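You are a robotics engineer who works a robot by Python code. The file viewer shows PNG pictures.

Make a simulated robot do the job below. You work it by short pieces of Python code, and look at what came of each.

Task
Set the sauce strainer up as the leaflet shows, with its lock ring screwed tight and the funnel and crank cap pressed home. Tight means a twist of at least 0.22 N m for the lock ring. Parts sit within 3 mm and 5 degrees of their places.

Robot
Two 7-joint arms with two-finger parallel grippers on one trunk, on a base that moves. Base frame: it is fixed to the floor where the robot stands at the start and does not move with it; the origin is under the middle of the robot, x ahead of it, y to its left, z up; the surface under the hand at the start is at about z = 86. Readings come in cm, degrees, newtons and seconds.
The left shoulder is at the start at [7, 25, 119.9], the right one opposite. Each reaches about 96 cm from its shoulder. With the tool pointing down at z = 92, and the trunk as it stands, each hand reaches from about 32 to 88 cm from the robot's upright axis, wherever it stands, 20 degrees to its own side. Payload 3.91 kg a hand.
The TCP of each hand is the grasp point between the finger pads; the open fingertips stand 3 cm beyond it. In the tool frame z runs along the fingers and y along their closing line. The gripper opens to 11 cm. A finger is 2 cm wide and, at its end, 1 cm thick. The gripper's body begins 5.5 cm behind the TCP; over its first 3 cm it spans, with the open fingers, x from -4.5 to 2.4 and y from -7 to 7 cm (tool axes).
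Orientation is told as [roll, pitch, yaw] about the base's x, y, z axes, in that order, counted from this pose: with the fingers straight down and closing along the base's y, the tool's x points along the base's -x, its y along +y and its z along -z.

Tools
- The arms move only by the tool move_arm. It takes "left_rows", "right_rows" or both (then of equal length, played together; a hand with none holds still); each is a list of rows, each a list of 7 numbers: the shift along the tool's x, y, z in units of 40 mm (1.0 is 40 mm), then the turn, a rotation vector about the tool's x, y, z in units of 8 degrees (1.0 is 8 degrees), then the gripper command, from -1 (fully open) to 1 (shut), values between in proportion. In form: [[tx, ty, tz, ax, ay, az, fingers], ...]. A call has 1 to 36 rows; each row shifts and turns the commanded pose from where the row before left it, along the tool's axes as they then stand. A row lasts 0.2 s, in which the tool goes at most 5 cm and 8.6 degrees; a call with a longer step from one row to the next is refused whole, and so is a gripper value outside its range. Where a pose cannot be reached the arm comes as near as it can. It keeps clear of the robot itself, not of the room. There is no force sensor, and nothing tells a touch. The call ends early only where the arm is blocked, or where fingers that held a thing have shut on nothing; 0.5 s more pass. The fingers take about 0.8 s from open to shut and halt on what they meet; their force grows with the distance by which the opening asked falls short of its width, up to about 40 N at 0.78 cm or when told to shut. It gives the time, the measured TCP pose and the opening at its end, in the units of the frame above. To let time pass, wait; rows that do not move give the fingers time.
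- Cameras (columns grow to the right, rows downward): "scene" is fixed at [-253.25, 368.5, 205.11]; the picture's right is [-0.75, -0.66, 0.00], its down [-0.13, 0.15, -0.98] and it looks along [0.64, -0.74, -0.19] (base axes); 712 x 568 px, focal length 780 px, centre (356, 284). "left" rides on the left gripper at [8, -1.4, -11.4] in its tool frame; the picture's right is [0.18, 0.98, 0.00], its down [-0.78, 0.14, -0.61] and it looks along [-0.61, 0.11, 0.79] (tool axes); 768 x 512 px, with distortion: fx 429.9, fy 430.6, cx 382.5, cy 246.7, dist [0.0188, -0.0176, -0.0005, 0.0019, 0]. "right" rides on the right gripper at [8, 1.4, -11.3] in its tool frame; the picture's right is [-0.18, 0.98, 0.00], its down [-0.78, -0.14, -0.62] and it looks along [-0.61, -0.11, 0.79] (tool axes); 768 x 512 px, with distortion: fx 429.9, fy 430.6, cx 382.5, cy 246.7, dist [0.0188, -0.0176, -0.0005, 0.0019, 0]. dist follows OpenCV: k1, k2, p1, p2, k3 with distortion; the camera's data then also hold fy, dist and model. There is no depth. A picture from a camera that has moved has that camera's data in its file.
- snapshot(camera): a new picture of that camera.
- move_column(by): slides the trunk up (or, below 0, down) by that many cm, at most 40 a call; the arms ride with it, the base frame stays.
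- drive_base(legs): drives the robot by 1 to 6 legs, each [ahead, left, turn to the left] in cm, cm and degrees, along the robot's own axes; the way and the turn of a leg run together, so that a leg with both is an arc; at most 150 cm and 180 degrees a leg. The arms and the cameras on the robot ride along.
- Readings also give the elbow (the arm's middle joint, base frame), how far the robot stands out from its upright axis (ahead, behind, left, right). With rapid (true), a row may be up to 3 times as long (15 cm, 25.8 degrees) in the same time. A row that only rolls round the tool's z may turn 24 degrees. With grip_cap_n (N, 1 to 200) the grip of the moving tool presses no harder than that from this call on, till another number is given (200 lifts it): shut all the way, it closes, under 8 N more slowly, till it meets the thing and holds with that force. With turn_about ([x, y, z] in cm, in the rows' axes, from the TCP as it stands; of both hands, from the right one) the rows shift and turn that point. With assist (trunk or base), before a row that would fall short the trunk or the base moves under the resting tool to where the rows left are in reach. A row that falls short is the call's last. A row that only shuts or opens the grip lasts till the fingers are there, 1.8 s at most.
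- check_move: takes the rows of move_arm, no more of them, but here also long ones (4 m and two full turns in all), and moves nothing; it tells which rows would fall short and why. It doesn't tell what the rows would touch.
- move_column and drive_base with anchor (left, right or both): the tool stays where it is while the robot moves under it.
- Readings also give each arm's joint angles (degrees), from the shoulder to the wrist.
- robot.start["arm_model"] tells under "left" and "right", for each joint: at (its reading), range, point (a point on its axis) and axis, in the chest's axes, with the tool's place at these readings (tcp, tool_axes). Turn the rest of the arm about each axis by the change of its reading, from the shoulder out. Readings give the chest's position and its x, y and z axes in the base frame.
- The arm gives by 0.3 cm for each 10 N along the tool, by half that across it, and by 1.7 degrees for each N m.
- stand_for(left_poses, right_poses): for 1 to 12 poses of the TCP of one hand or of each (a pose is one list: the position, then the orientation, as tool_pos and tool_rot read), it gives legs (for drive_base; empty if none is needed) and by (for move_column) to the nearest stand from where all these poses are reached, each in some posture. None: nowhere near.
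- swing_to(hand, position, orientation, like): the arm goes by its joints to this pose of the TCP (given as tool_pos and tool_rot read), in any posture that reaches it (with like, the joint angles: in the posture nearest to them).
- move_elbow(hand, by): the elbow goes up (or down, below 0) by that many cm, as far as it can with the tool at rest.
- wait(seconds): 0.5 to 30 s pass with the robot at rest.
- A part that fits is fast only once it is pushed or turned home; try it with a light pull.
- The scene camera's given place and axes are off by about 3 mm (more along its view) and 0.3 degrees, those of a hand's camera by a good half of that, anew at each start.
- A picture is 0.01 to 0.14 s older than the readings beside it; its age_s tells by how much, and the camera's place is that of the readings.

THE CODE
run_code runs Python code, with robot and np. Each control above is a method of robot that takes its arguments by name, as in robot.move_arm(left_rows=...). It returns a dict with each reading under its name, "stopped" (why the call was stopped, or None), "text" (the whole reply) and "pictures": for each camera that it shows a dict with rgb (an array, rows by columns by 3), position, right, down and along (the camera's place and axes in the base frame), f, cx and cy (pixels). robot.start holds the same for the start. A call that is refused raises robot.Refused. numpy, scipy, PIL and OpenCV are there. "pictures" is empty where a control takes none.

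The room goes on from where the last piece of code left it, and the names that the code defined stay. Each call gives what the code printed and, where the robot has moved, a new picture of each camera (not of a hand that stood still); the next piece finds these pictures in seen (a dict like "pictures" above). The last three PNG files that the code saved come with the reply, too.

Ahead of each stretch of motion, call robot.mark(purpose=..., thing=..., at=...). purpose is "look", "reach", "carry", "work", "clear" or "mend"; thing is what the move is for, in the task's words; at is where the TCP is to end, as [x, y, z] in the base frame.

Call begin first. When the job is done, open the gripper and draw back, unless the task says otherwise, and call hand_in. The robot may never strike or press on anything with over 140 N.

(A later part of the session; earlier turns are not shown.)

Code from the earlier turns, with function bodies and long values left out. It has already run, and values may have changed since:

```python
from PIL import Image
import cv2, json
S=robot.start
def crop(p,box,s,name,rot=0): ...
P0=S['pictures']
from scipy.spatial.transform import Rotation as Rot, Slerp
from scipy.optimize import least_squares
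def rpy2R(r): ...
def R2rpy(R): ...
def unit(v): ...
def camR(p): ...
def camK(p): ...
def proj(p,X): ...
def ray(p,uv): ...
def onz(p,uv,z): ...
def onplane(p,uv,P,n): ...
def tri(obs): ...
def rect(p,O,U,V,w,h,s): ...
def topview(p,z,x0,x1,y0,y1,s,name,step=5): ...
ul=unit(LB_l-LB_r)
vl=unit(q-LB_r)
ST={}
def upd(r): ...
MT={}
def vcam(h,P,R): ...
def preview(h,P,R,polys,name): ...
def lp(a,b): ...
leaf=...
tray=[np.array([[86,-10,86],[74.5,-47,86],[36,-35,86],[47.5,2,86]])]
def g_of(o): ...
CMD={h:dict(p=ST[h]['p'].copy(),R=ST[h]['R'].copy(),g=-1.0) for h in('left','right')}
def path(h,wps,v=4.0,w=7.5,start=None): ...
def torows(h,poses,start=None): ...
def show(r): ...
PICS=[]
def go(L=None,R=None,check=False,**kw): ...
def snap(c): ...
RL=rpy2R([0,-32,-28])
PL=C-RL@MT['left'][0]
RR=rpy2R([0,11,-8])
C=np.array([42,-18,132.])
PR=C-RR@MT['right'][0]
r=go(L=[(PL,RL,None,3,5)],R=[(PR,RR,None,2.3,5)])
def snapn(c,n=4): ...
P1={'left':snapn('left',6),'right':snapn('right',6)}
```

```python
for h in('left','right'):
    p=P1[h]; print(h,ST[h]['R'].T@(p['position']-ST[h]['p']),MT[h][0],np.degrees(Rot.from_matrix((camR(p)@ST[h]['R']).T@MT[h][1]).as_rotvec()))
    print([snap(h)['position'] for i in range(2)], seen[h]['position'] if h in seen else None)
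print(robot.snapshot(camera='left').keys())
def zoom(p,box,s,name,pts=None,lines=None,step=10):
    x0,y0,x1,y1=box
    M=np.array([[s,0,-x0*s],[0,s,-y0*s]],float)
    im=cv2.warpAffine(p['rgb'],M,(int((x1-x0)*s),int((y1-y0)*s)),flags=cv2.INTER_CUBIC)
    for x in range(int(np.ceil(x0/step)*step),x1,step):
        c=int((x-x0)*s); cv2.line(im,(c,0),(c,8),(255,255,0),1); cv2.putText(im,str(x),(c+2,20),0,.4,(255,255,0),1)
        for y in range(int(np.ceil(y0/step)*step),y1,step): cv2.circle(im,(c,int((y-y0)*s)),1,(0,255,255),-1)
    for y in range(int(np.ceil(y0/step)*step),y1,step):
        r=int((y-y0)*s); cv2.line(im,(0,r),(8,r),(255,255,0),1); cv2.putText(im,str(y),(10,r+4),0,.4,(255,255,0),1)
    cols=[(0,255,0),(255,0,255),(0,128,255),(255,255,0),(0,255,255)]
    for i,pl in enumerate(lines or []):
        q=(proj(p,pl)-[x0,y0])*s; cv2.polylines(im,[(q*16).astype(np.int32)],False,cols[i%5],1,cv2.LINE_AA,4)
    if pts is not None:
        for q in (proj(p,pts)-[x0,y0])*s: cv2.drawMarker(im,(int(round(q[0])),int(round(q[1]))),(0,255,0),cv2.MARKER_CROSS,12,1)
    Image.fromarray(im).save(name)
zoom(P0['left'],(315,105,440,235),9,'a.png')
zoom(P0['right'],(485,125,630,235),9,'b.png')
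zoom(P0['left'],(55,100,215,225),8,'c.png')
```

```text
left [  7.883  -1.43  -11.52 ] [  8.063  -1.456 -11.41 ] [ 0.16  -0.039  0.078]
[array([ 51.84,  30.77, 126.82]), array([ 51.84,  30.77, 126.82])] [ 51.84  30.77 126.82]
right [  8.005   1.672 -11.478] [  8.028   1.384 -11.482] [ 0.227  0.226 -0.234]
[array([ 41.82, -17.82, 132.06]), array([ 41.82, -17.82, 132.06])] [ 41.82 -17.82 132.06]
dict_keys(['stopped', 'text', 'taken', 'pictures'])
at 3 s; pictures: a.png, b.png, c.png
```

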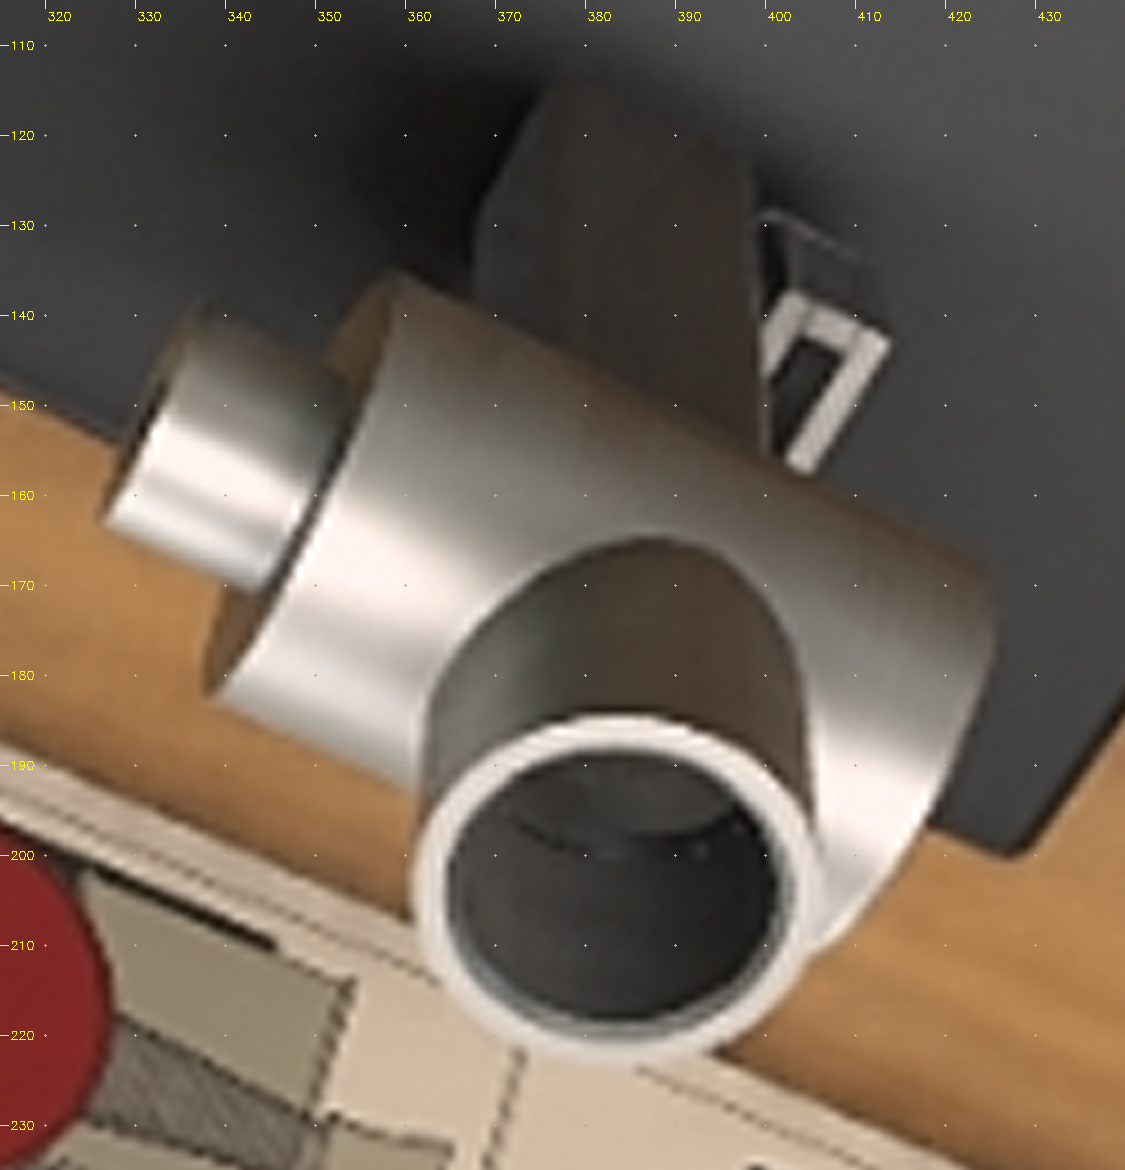

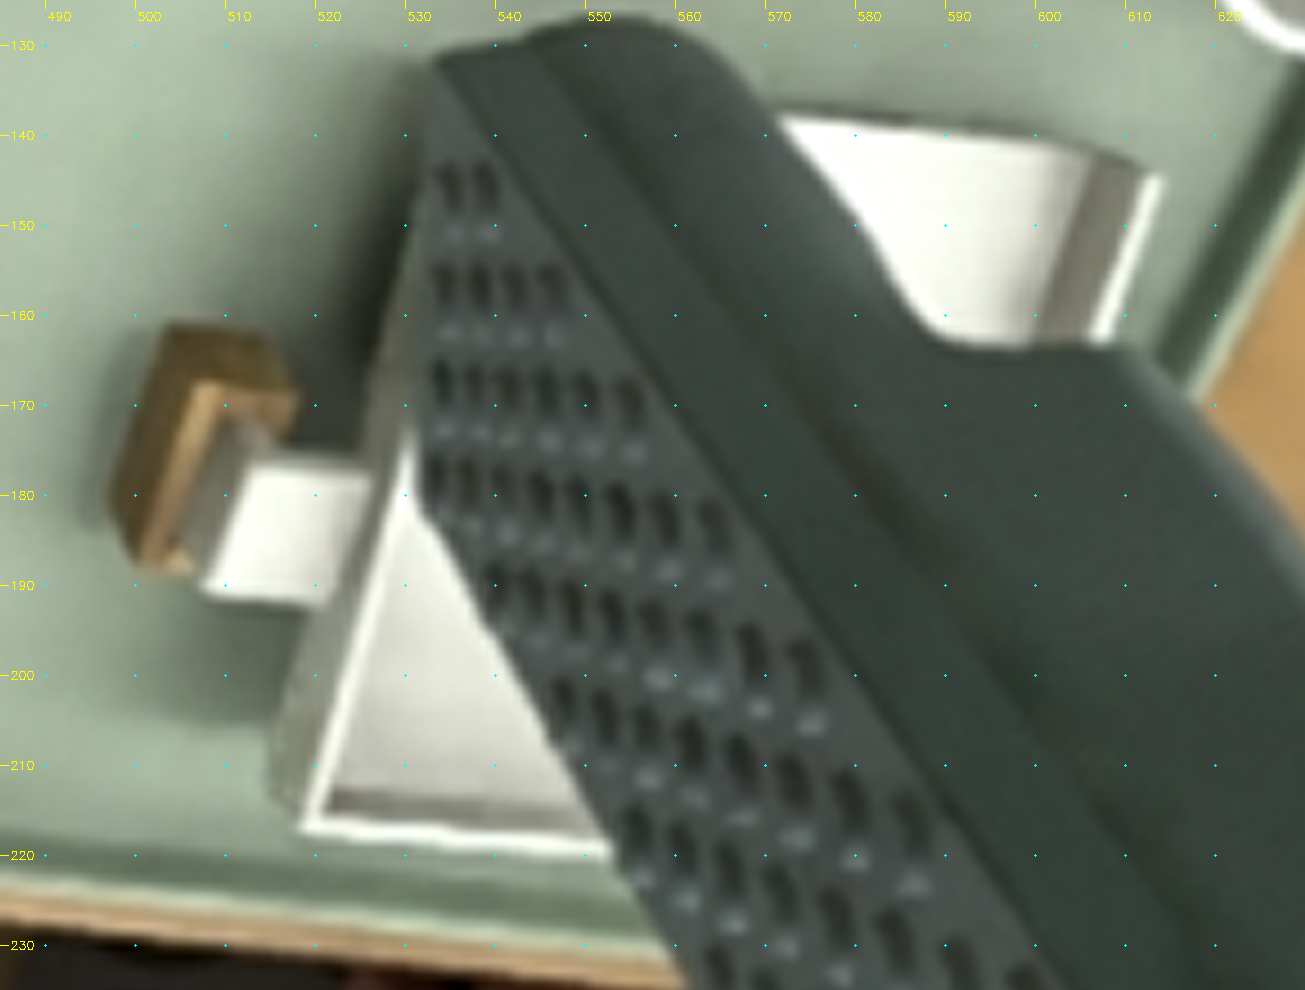

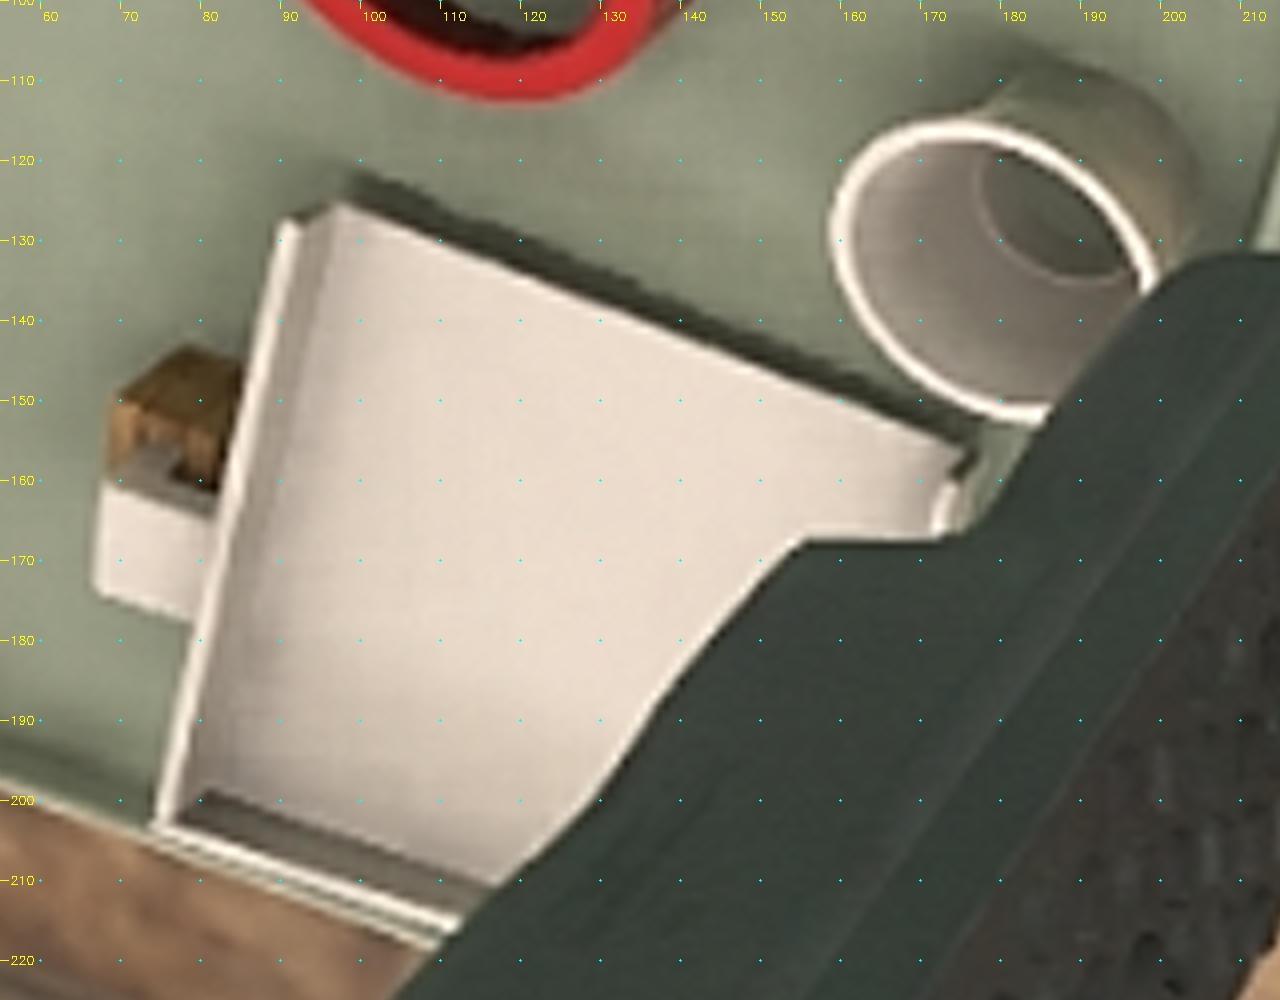

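```python
TH=np.radians(-17.3)
F=np.array([np.cos(TH),np.sin(TH),0]); U=np.array([-np.sin(TH),np.cos(TH),0]); Z=np.array([0,0,1.])
TB=np.array([F,U,Z])
def T(X): return np.array(X,float)@TB.T
def B(*x): return np.array(x[0] if len(x)==1 else x,float)@TB
def trit(name,obs):
    X,e=tri(obs); print(name,T(X),e); return T(X)
L0,R0p,R1p,L1=P0['left'],P0['right'],P1['right'],P1['left']
trit('pan back right top',[(L0,(74.3,203.8)),(R0p,(518.5,217.5))])
trit('arm near corner',[(L0,(68,160.3)),(R0p,(513,176.8))])
trit('arm far corner',[(L0,(66.5,174)),(R0p,(507.3,191))])
trit('block near right top',[(L0,(68.5,149.5)),(R0p,(507,167.3))])
trit('pan front left top',[(L0,(174,160.3)),(R0p,(613,144.5)),(R1p,(551,259))])
trit('pan front right top',[(L0,(91,127.8)),(R1p,(464,259))])
trit('screen top',[(R0p,(514.5,75)),(R1p,(383.3,219.3))])
trit('ring top',[(L0,(111,87.5)),(R0p,(565,88.5)),(R1p,(476.3,210.5))])
trit('stomper top',[(R0p,(383,100)),(R1p,(246,262))])
trit('base far right',[(L0,(284.5,132)),(R0p,(734,75)),(R1p,(672,173))])
trit('base near right',[(L0,(327,26)),(R1p,(717,22))])
AM=S['arm_model']
def fk(h,q,full=False):
    m=AM[h]; R=np.eye(3); t=np.zeros(3); pts=[];axs=[]
    for i in range(7):
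        a=unit(m['axis'][i]); p=np.array(m['point'][i]); pts.append(R@p+t); axs.append(R@a)
        Ri=Rot.from_rotvec(a*np.radians(q[i]-m['at'][i])).as_matrix()
        t=t+R@(p-Ri@p); R=R@Ri
    P=R@np.array(m['tcp'])+t; Rt=R@np.array(m['tool_axes']).T
    return (P,Rt,np.array(pts),np.array(axs)) if full else (P,Rt)
def chest(): r=ST['r']; return np.array(r['chest position']),np.array(r['chest axes']).T
for h in('left','right'):
    P,R=fk(h,ST[h]['q']); c,Rc=chest(); print(h,c+Rc@P,R2rpy(Rc@R),ST[h]['p'])
zoom(P1['left'],(0,0,210,90),7,'a.png')
zoom(P0['scene'],(315,280,425,340),12,'b.png')
```

```text
pan back right top [80.1    2.934 91.536] [array([0. , 0.3]), array([-0.1, -0.3])]
arm near corner [74.96   0.946 89.808] [array([0.1, 0.1]), array([-0. , -0.1])]
arm far corner [77.218  0.879 89.757] [array([ 0.1, -0. ]), array([-0. ,  0.1])]
block near right top [74.353  0.254 88.452] [array([ 0.1, -0. ]), array([-0.,  0.])]
pan front left top [69.292 12.725 88.744] [array([ 0.4, -0.3]), array([ 0.3, -0.8]), array([-0.3,  1.5])]
pan front right top [69.021  2.937 89.329] [array([ 0.2, -1.5]), array([0.3, 1.6])]
screen top [60.018 -5.799 98.355] [array([-0.1, -0.3]), array([0.1, 0.4])]
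ring top [63.453  4.05  88.229] [array([-0.1, -0.8]), array([-0.4,  0.2]), array([0.7, 0.6])]
stomper top [ 63.636 -17.998  99.292] [array([0.1, 0.4]), array([-0.2, -0.4])]
base far right [59.68  24.112 87.214] [array([ 0. , -0.1]), array([ 0. , -0.2]), array([-0. ,  0.4])]
base near right [45.692 24.066 87.285] [array([ 0.1, -1.1]), array([0.1, 1.4])]
left [ 63.41   26.134 121.239] [  0.208 -32.09  -28.043] [ 63.82  26.09 121.21]
right [ 46.866 -20.137 119.368] [ 0.052 10.611 -8.063] [ 47.24 -20.25 119.28]
at 3 s; pictures: a.png, b.png
```

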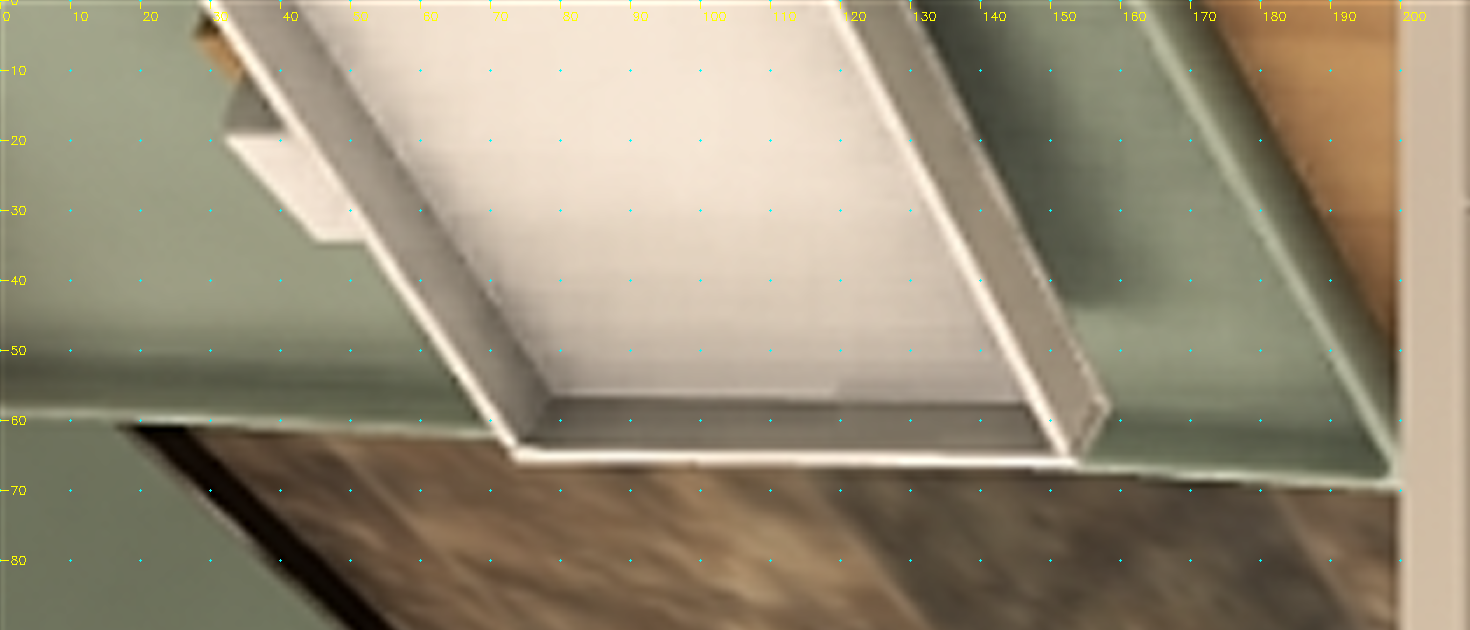

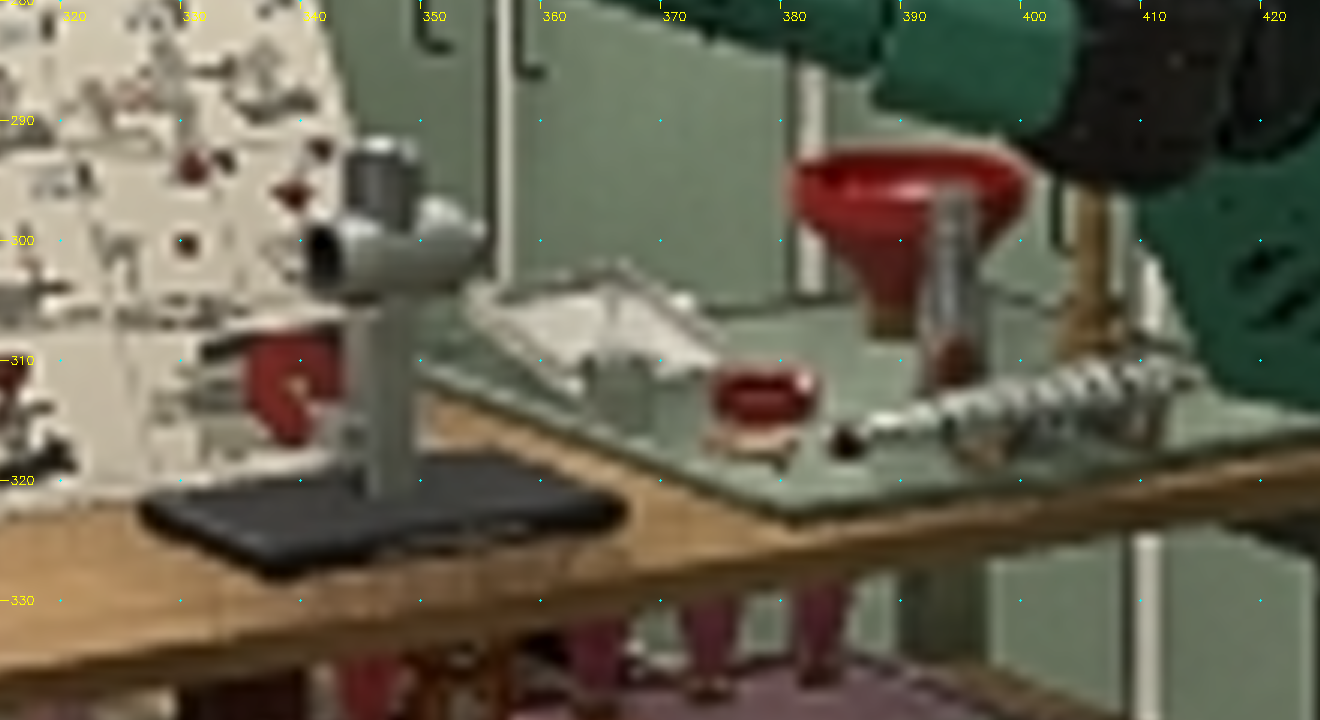

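```python
print('throat top',T(onplane(L0,(383.3,203.8),B(52.7,0,0),F)))
print('socket corners',[T(onz(L0,uv,93)) for uv in[(402.3,137),(414,142.7),(405,158)]])
for uv in[(555,535),(530,500),(520,490),(430,420)]: print('floor',T(onz(P0['scene'],uv,0)))
print('table edge',T(onz(L0,(708,189),86)),T(onz(L0,(390,0),86)))
def frame(z,x):
    z=unit(z); x=np.array(x,float); x=unit(x-z*np.dot(x,z)); return np.array([x,np.cross(z,x),z]).T
def pickR(th,az,s=1):
    # az: pointing azimuth from F towards U ; s=1 camera on top side
    d=F*np.cos(np.radians(az))+U*np.sin(np.radians(az)); t=np.radians(th)
    return frame(-Z*np.cos(t)+d*np.sin(t), s*(Z*np.sin(t)+d*np.cos(t)))
def insR(th,ph,s=1,n=None):
    # ph: hand's side around the axis, 0 above, + towards the robot
    n=U if n is None else n
    r=Z*np.cos(np.radians(ph))-F*np.sin(np.radians(ph)); t=np.radians(th)
    return frame(-n*np.cos(t)-r*np.sin(t), s*(n*np.sin(t)-r*np.cos(t)))
def ik(h,P,R,q0,c,Rc,wreg=0.003):
    lo,hi=np.array(AM[h]['range']).T; mid=(lo+hi)/2; half=(hi-lo)/2
    def res(q):
        p,r=fk(h,q)
        return np.r_[c+Rc@p-P,20*Rot.from_matrix(Rc@r@R.T).as_rotvec(),wreg*0.1*(q-q0),0.15*((q-mid)/half)**4]
    s=least_squares(res,np.clip(q0,lo+1,hi-1),bounds=(lo,hi),max_nfev=60)
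    e=s.fun; el=c+Rc@fk(h,s.x,True)[2][3]
    return s.x,np.linalg.norm(e[:6]),el
keysL=[('pan pick',B(74.3,12.8,92),pickR(13,0,-1)),('pan place',B(51.5,50,98),pickR(13,0,-1)),
('auger pick',B(46.5,-2,91),insR(90,0)),('auger pre',B(52.7,54,103),insR(90,0)),('auger in',B(52.7,41,103),insR(90,0)),
('gasket pick',B(53,10.6,89),pickR(45,0)),('gasket pre',B(52.7,56,103),insR(45,0)),('gasket in',B(52.7,41,103),insR(45,0)),
('screen pick',B(58,-5.8,99),pickR(45,0)),('screen pre',B(52.7,66,103),insR(45,0)),
('ring pick',B(62,5,89),pickR(45,-35)),('ring in',B(52.7,41,103),insR(45,0)),('ring -45',B(54,41,102),insR(45,-45)),('ring 0',B(52.7,41,103),insR(45,0)),('ring 45',B(51.5,41,102),insR(45,45)),('ring 90',B(51,41,101),insR(45,90))]
for (a,b,hd) in[(5,15,-17.3)]:
    c=B(a+0.4,b,119.7); Rc=Rot.from_euler('z',hd,degrees=True).as_matrix()
    for q0 in([100,55,-77,103,-91,80,-158],[100,55,-77,103,89,-80,22]):
        q=np.array(q0,float); print(q0)
        for nme,P,R in keysL:
            q,e,el=ik('left',P,R,q,c,Rc); print('  ',nme,q.round(),round(e,2),T(el).round())
```

```text
throat top [ 52.7    34.777 106.342]
socket corners [array([51.119, 36.444, 93.   ]), array([51.097, 37.995, 93.   ]), array([53.271, 38.027, 93.   ])]
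floor [-90.619  -5.374   0.   ]
floor [-55.274 -22.035   0.   ]
floor [-43.042 -25.979   0.   ]
floor [ 73.784 -48.941   0.   ]
table edge [40.312 80.789 86.   ] [40.515 29.191 86.   ]
[100, 55, -77, 103, -91, 80, -158]
   pan pick [  86.    9.  -99.   72. -102.   74. -114.] 0.0 [ 52.  44. 117.]
   pan place [  84.   76.  -90.  129. -105.   79. -125.] 0.0 [ 24.  78. 119.]
   auger pick [  87.   -6. -102.   94.  -93.   78. -169.] 0.0 [ 52.  34. 118.]
   auger pre [ 135.   55. -147.  135. -107.   70. -172.] 12.98 [ 30.  72. 135.]
   auger in [ 137.   38. -147.  134.  -97.   53. -172.] 8.12 [ 35.  64. 142.]
   gasket pick [ 125.  -23. -147.  124. -147.   54. -172.] 6.62 [ 43.  23. 139.]
   gasket pre [ 131.   81. -147.  133. -121.   34. -172.] 18.43 [ 19.  79. 123.]
   gasket in [ 130.   64. -147.  136. -114.   21. -172.] 10.96 [ 27.  76. 130.]
   screen pick [ 135.  -23. -143.  107. -157.   26. -172.] 10.93 [ 39.  23. 145.]
   screen pre [ 104.   66. -147.   62. -164.  -97. -127.] 15.2 [ 29.  76. 122.]
   ring pick [ 129.  -23. -147.  112. -164.   34. -172.] 12.77 [ 41.  23. 142.]
   ring in [ 118.   63. -147.  116. -164.  -29. -129.] 11.13 [ 30.  75. 127.]
   ring -45 [ 110.   45. -147.   90. -164.  -82.  -78.] 9.45 [ 40.  68. 128.]
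   ring 0 [ 118.   63. -147.  116. -164.  -29. -129.] 11.13 [ 30.  75. 127.]
   ring 45 [ 122.   79. -147.  134. -164.    5. -172.] 3.63 [ 20.  79. 123.]
   ring 90 [ 130.   76. -147.  139. -164.   18. -172.] 13.83 [ 21.  79. 125.]
[100, 55, -77, 103, 89, -80, 22]
   pan pick [ 83.   9. -94.  72.  74. -77.  65.] 0.0 [ 52.  45. 115.]
   pan place [ 81.  76. -86. 129.  75. -80.  54.] 0.0 [ 23.  78. 118.]
   auger pick [ 84.  -5. -99.  94.  84. -82.  11.] 0.0 [ 51.  34. 116.]
   auger pre [ 99.  74. -97. 118.  93. -91. -46.] 0.0 [ 25.  78. 122.]
   auger in [ 102.   58. -101.  122.   95.  -86.  -27.] 0.0 [ 34.  73. 124.]
   gasket pick [  84.    7. -114.  117.   33.  -92.  -60.] 0.0 [ 52.  43. 115.]
   gasket pre [ 44.  84. -45. 105. 129. -77. -76.] 0.0 [ 17.  80. 117.]
   gasket in [ 45.  69. -42. 118. 113. -71. -51.] 0.0 [ 24.  77. 110.]
   screen pick [  91.  -12. -101.   91.   47.  -91.  -73.] 0.0 [ 51.  30. 120.]
   screen pre [ 60.  87. -64.  91. 134. -85. -90.] 0.0 [ 16.  80. 119.]
   ring pick [  70.   16.  -95.  104.   28.  -62. -113.] 0.0 [ 49.  49. 107.]
   ring in [ 47.  70. -45. 118. 114. -70. -52.] 0.0 [ 24.  77. 111.]
   ring -45 [ 61.  59. -63.  97. 136. -93. -33.] 0.0 [ 32.  73. 110.]
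   ring 0 [ 46.  69. -43. 118. 114. -71. -52.] 0.0 [ 24.  77. 110.]
   ring 45 [ 29.  85. -43. 133.  95. -24. -74.] 0.0 [ 15.  80. 117.]
   ring 90 [   8.   84.  -42.  132.   76.   21. -104.] 0.0 [ 14.  80. 115.]
at 3 s; pictures: none, as the robot has not moved
```

```python
keysR=[('park',B(48,-36,120),pickR(0,30,-1)),('crank pick',B(52.3,-10.4,90),frame(-Z,-U)),('mid',B(50,5,105),frame(U-Z,-F)),('crank pre',B(52.7,20,101),frame(U,Z)),
('cap pick',B(52.3,6,90),frame(-Z,-F)),('cap in',B(52.7,23,101),frame(U,-F)),
('hopper pick',B(75.5,-20,100),frame(-Z,-F)),('hopper in',B(52.7,29,118),frame(-Z,-F)),('stomp pick',B(63.6,-18,100),frame(-Z,-F)),('stomp pre',B(52.7,35,132),frame(-Z,-F))]
for (a,b,hd) in[(3,17,-15)]:
    c=B(a+0.4,b,119.7); Rc=Rot.from_euler('z',hd,degrees=True).as_matrix()
    q=np.array([100,55,-77,103,89,-80,22],float)
    for nme,P,R in keysL+[('horiz',B(52.7,58,101),frame(-U,-F))]:
        q,e,el=ik('left',P,R,q,c,Rc); print('  ',nme,q.round(),round(e,2),T(el).round())
    q=ST['right']['q'].astype(float)
    for nme,P,R in keysR:
        q,e,el=ik('right',P,R,q,c,Rc); print('R ',nme,q.round(),round(e,2),T(el).round())
zoom(snapn('scene'),(310,200,490,340),7,'a.png')
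```

```text
pan pick [ 82.   1. -92.  61.  73. -77.  59.] 0.0 [ 49.  43. 114.]
   pan place [ 85.  68. -90. 125.  75. -80.  56.] 0.0 [ 25.  79. 118.]
   auger pick [ 83. -10. -98.  86.  83. -83.   5.] 0.0 [ 48.  35. 115.]
   auger pre [ 101.   66. -100.  114.   94.  -89.  -45.] 0.0 [ 25.  79. 123.]
   auger in [ 102.   50. -102.  117.   96.  -85.  -27.] 0.0 [ 34.  73. 125.]
   gasket pick [  81.    4. -110.  110.   32.  -91.  -67.] 0.0 [ 48.  45. 113.]
   gasket pre [ 50.  75. -47. 102. 123. -80. -71.] 0.0 [ 18.  81. 113.]
   gasket in [ 54.  62. -51. 114. 111. -71. -49.] 0.0 [ 25.  78. 109.]
   screen pick [ 86. -16. -98.  83.  43. -90. -80.] 0.0 [ 47.  31. 117.]
   screen pre [ 56.  79. -55.  90. 129. -87. -84.] 0.0 [ 16.  82. 116.]
   ring pick [  72.   11.  -95.   97.   31.  -59. -116.] 0.0 [ 46.  49. 107.]
   ring in [ 56.  63. -54. 114. 112. -70. -50.] 0.0 [ 25.  78. 110.]
   ring -45 [ 65.  52. -66.  92. 135. -93. -32.] 0.0 [ 32.  74. 109.]
   ring 0 [ 55.  62. -52. 114. 112. -71. -50.] 0.0 [ 25.  78. 109.]
   ring 45 [ 38.  75. -47. 130.  86. -32. -67.] 0.0 [ 16.  81. 111.]
   ring 90 [  4.  69. -29. 130.  57.   4. -89.] 0.0 [ 10.  79. 104.]
   horiz [  15.   41.    7.   86.  -48.  100. -162.] 0.0 [18. 69. 91.]
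R  park [  8. 119.  -4. 104. 119. -88. -17.] 0.0 [ 12. -43. 139.]
R  crank pick [-58. 135.  30. 119.  95. -48. -27.] 0.0 [ 38. -34. 134.]
R  mid [-54. 127.  44. 125. 138. -30.  36.] 0.0 [ 33. -38. 133.]
R  crank pre [-66. 147.  36. 123.  91.  37. 172.] 5.9 [ 44. -27. 132.]
R  cap pick [-66. 147.  45. 119.  94. -48.  80.] 3.49 [ 44. -27. 133.]
R  cap in [-66. 147.  39. 120.  77.  33. 101.] 6.86 [ 44. -27. 132.]
R  hopper pick [-60. 147.  21.  68. -28.  59. 172.] 5.0 [ 42. -28. 135.]
R  hopper in [-44. 147.  47. 126.  16.   7. 172.] 22.96 [ 37. -27. 144.]
R  stomp pick [-43. 147.   4.  96. -22.  43. 172.] 5.35 [ 36. -28. 143.]
R  stomp pre [-37. 147.  55. 122.  24.  10. 172.] 27.29 [ 33. -27. 147.]
at 3 s; pictures: a.png
```

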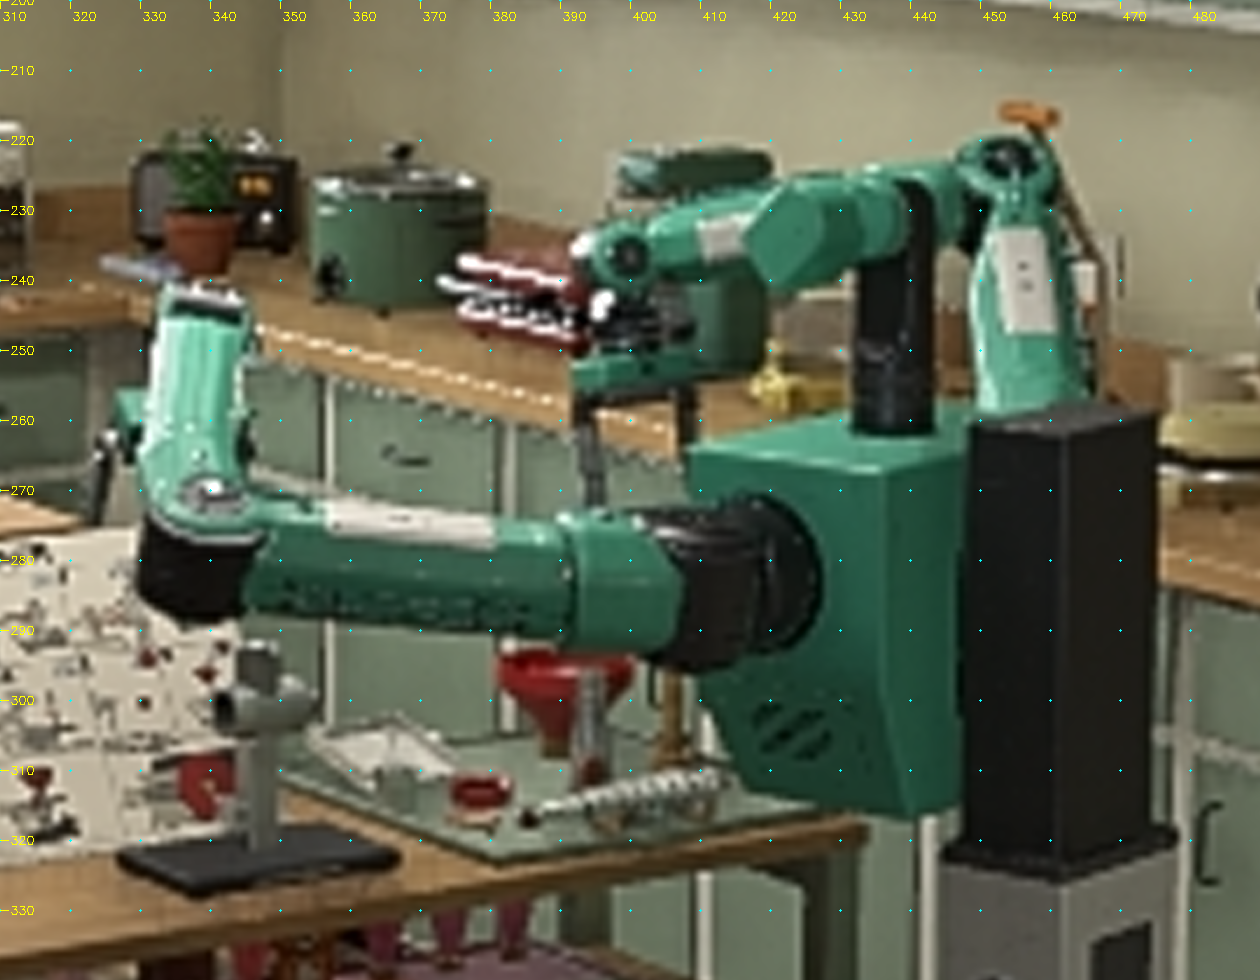

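```python
LOG=[]
def logm(h,p): LOG.append((h,ST[h]['p'].copy(),ST[h]['R'].copy(),{k:v for k,v in p.items() if k!='rgb'}))
for h in('left','right'):
    LOG.append((h,np.array(S[h+'_tool_pos']),rpy2R(S[h+'_tool_rot']),P0[h])); logm(h,P1[h])
def mark(p,t,at): robot.mark(purpose=p,thing=t,at=[float(x) for x in at])
mark('reach','juice pan',B(68,42,133))
r=robot.move_column(by=12); upd(r); show(r)
r=robot.drive_base(legs=[[6.5,15.1,-16]]); upd(r); show(r)
def pics(*hs,n=4):
    o={}
    for h in hs:
        o[h]=snapn(h,n)
        if h!='scene': logm(h,o[h])
    PICS.append(o); return o
P2=pics('left','right')
print(T(ST['left']['p']),T(ST['right']['p']))
```

```text
t 5.0 stopped: None
  left [63.91, 25.95, 133.01] [0.1, -31.8, -27.9] open 11.0 q [100.3, 54.7, -76.7, 103.3, -91.2, 80.0, -157.7] elb [31.48, 56.71, 136.58]
  right [47.2, -20.14, 131.17] [0.2, 10.8, -8.2] open 10.98 q [-41.4, 138.4, 56.9, 110.6, 133.0, -86.3, 63.1] elb [28.56, -50.34, 154.29]
  base [-0.01, 0.03, 0.1] chest [0.65, 0.06, 131.86]
t 7.1 stopped: None
  left [77.09, 21.07, 133.11] [0.0, -31.9, -44.0] open 11.0 q [100.3, 54.7, -76.6, 103.3, -91.1, 80.0, -157.7] elb [54.11, 59.42, 136.81]
  right [48.4, -18.74, 131.46] [0.0, 10.8, -24.1] open 10.98 q [-41.3, 138.4, 56.9, 110.6, 133.1, -86.4, 63.0] elb [21.76, -42.38, 154.22]
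  base [8.37, 13.61, -16.2] chest [9.15, 13.81, 131.75]
[ 67.337  43.041 133.11 ] [ 51.783  -3.499 131.46 ]
at 7 s; pictures: scene, right, left
```

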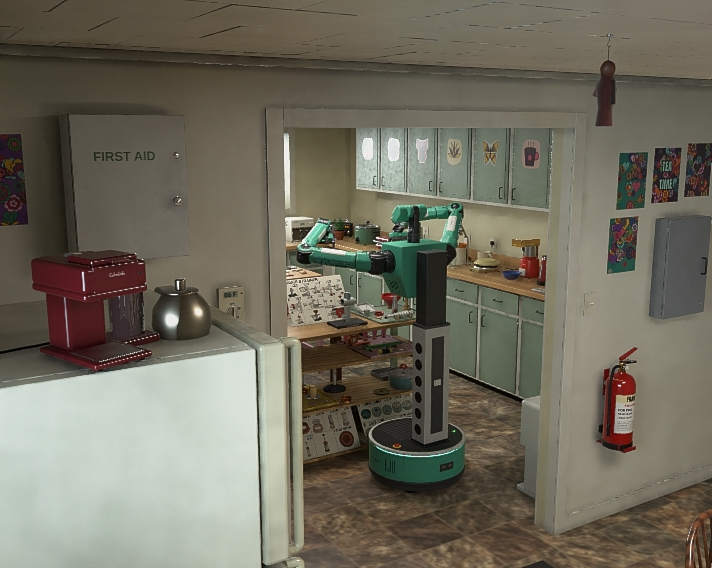

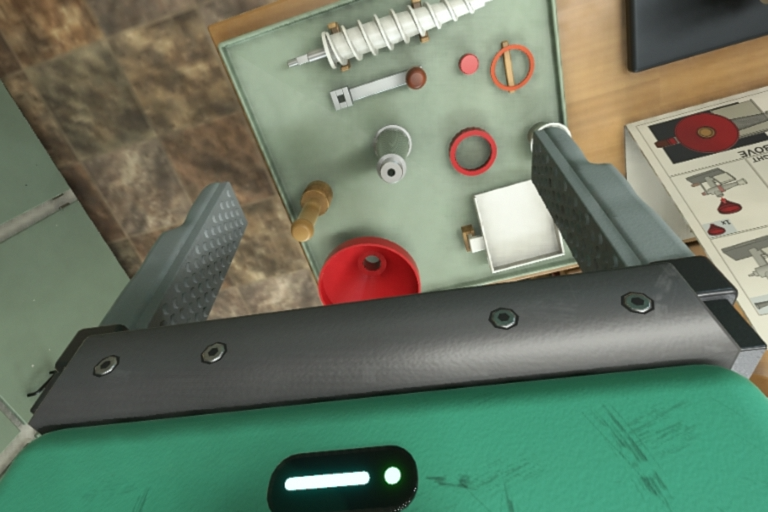

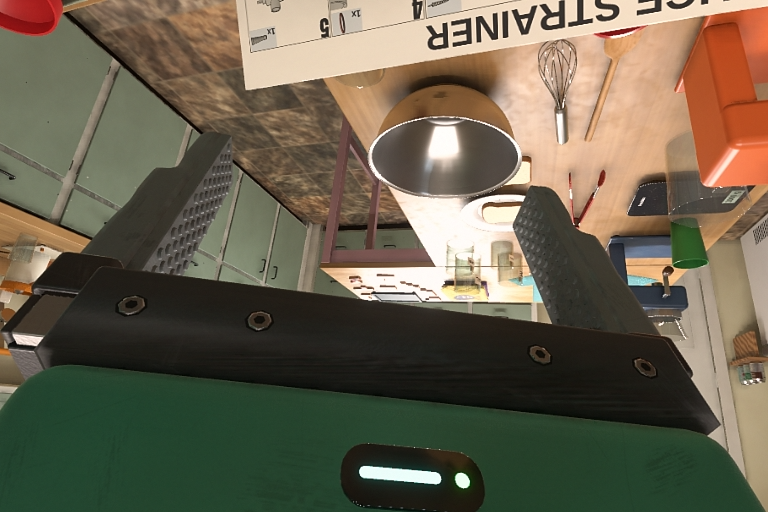

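```python
def swing(h,P,R,like):
    c,Rc=chest(); q,e,el=ik(h,P,R,np.array(like,float),c,Rc,wreg=0.05); print('like',q.round(),e,T(el))
    r=robot.swing_to(hand=h,position=[float(x) for x in P],orientation=[float(x) for x in R2rpy(R)],like=[float(x) for x in q]); upd(r); show(r)
    CMD[h]['p']=np.array(P);CMD[h]['R']=R
    return r
Pp=B(50,-30,118); mark('clear','tray of parts',Pp)
r=swing('right',Pp,pickR(22,75,-1),[90,60,-90,110,110,-80,-10])
Pl=B(46,52,119); mark('look','strainer socket and mouth',Pl)
r=swing('left',Pl,pickR(15,-58,-1),[95,70,-85,125,90,-85,0])
P3=pics('left','right')
```

```text
like [ 93.  92. -87. 113. 110. -82. -53.] 0.004525904509592824 [ 13.31  -48.909 131.978]
t 13.4 stopped: None
  left [77.08, 20.93, 133.03] [0.1, -31.9, -44.0] open 11.0 q [100.3, 54.6, -76.7, 103.1, -91.1, 80.0, -157.8] elb [54.13, 59.62, 136.99]
  right [38.82, -43.51, 118.04] [0.0, -21.7, 58.0] open 10.98 q [80.5, 91.9, -74.4, 113.3, 109.9, -82.0, -52.9] elb [-2.26, -50.55, 132.47]
  base [8.35, 13.6, -16.2] chest [8.96, 13.71, 131.74]
like [ 94.  84. -84. 129. 100. -83. -13.] 0.0020755858936356464 [ 16.     80.629 132.44 ]
t 18.8 stopped: None
  left [59.44, 35.98, 119.03] [0.1, -15.0, -75.2] open 11.0 q [87.5, 84.1, -77.2, 129.7, 99.7, -83.3, -13.0] elb [38.88, 72.5, 131.68]
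  right [38.83, -43.46, 118.05] [0.0, -21.7, 58.0] open 10.98 q [80.4, 91.8, -74.5, 113.1, 109.8, -81.9, -52.9] elb [-1.92, -50.88, 132.32]
  base [8.35, 13.6, -16.2] chest [8.73, 13.76, 131.74]
at 19 s; pictures: scene, right, left
```

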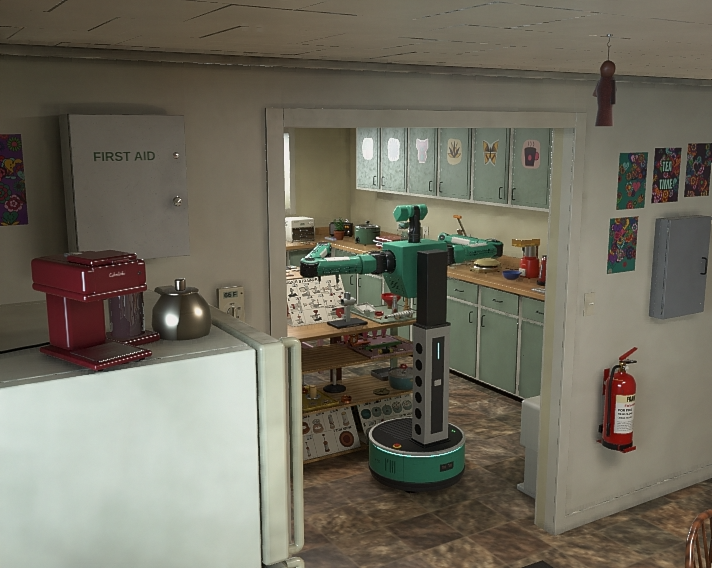

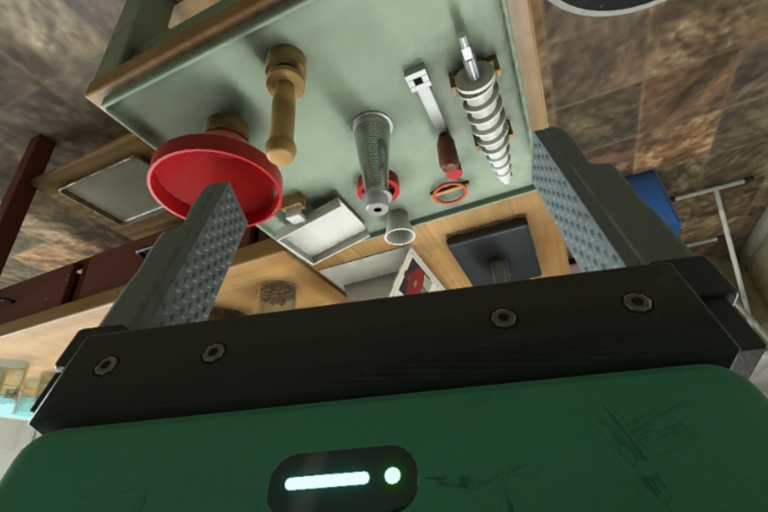

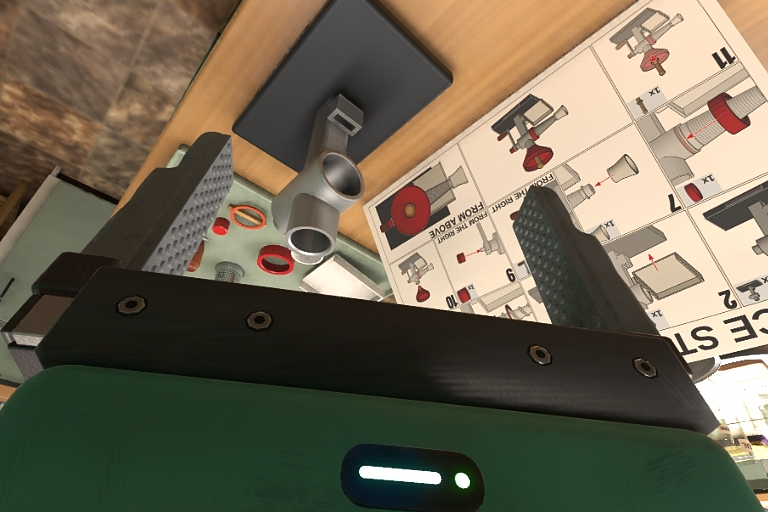

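```python
L3,R3p,R2p=P3['left'],P3['right'],P2['right']
zoom(L3,(265,85,385,270),6.5,'a.png')
zoom(L3,(315,85,375,145),18,'b.png',step=5)
zoom(R3p,(270,20,530,270),5,'c.png',step=20)
```

```text
at 19 s; pictures: a.png, b.png, c.png
```

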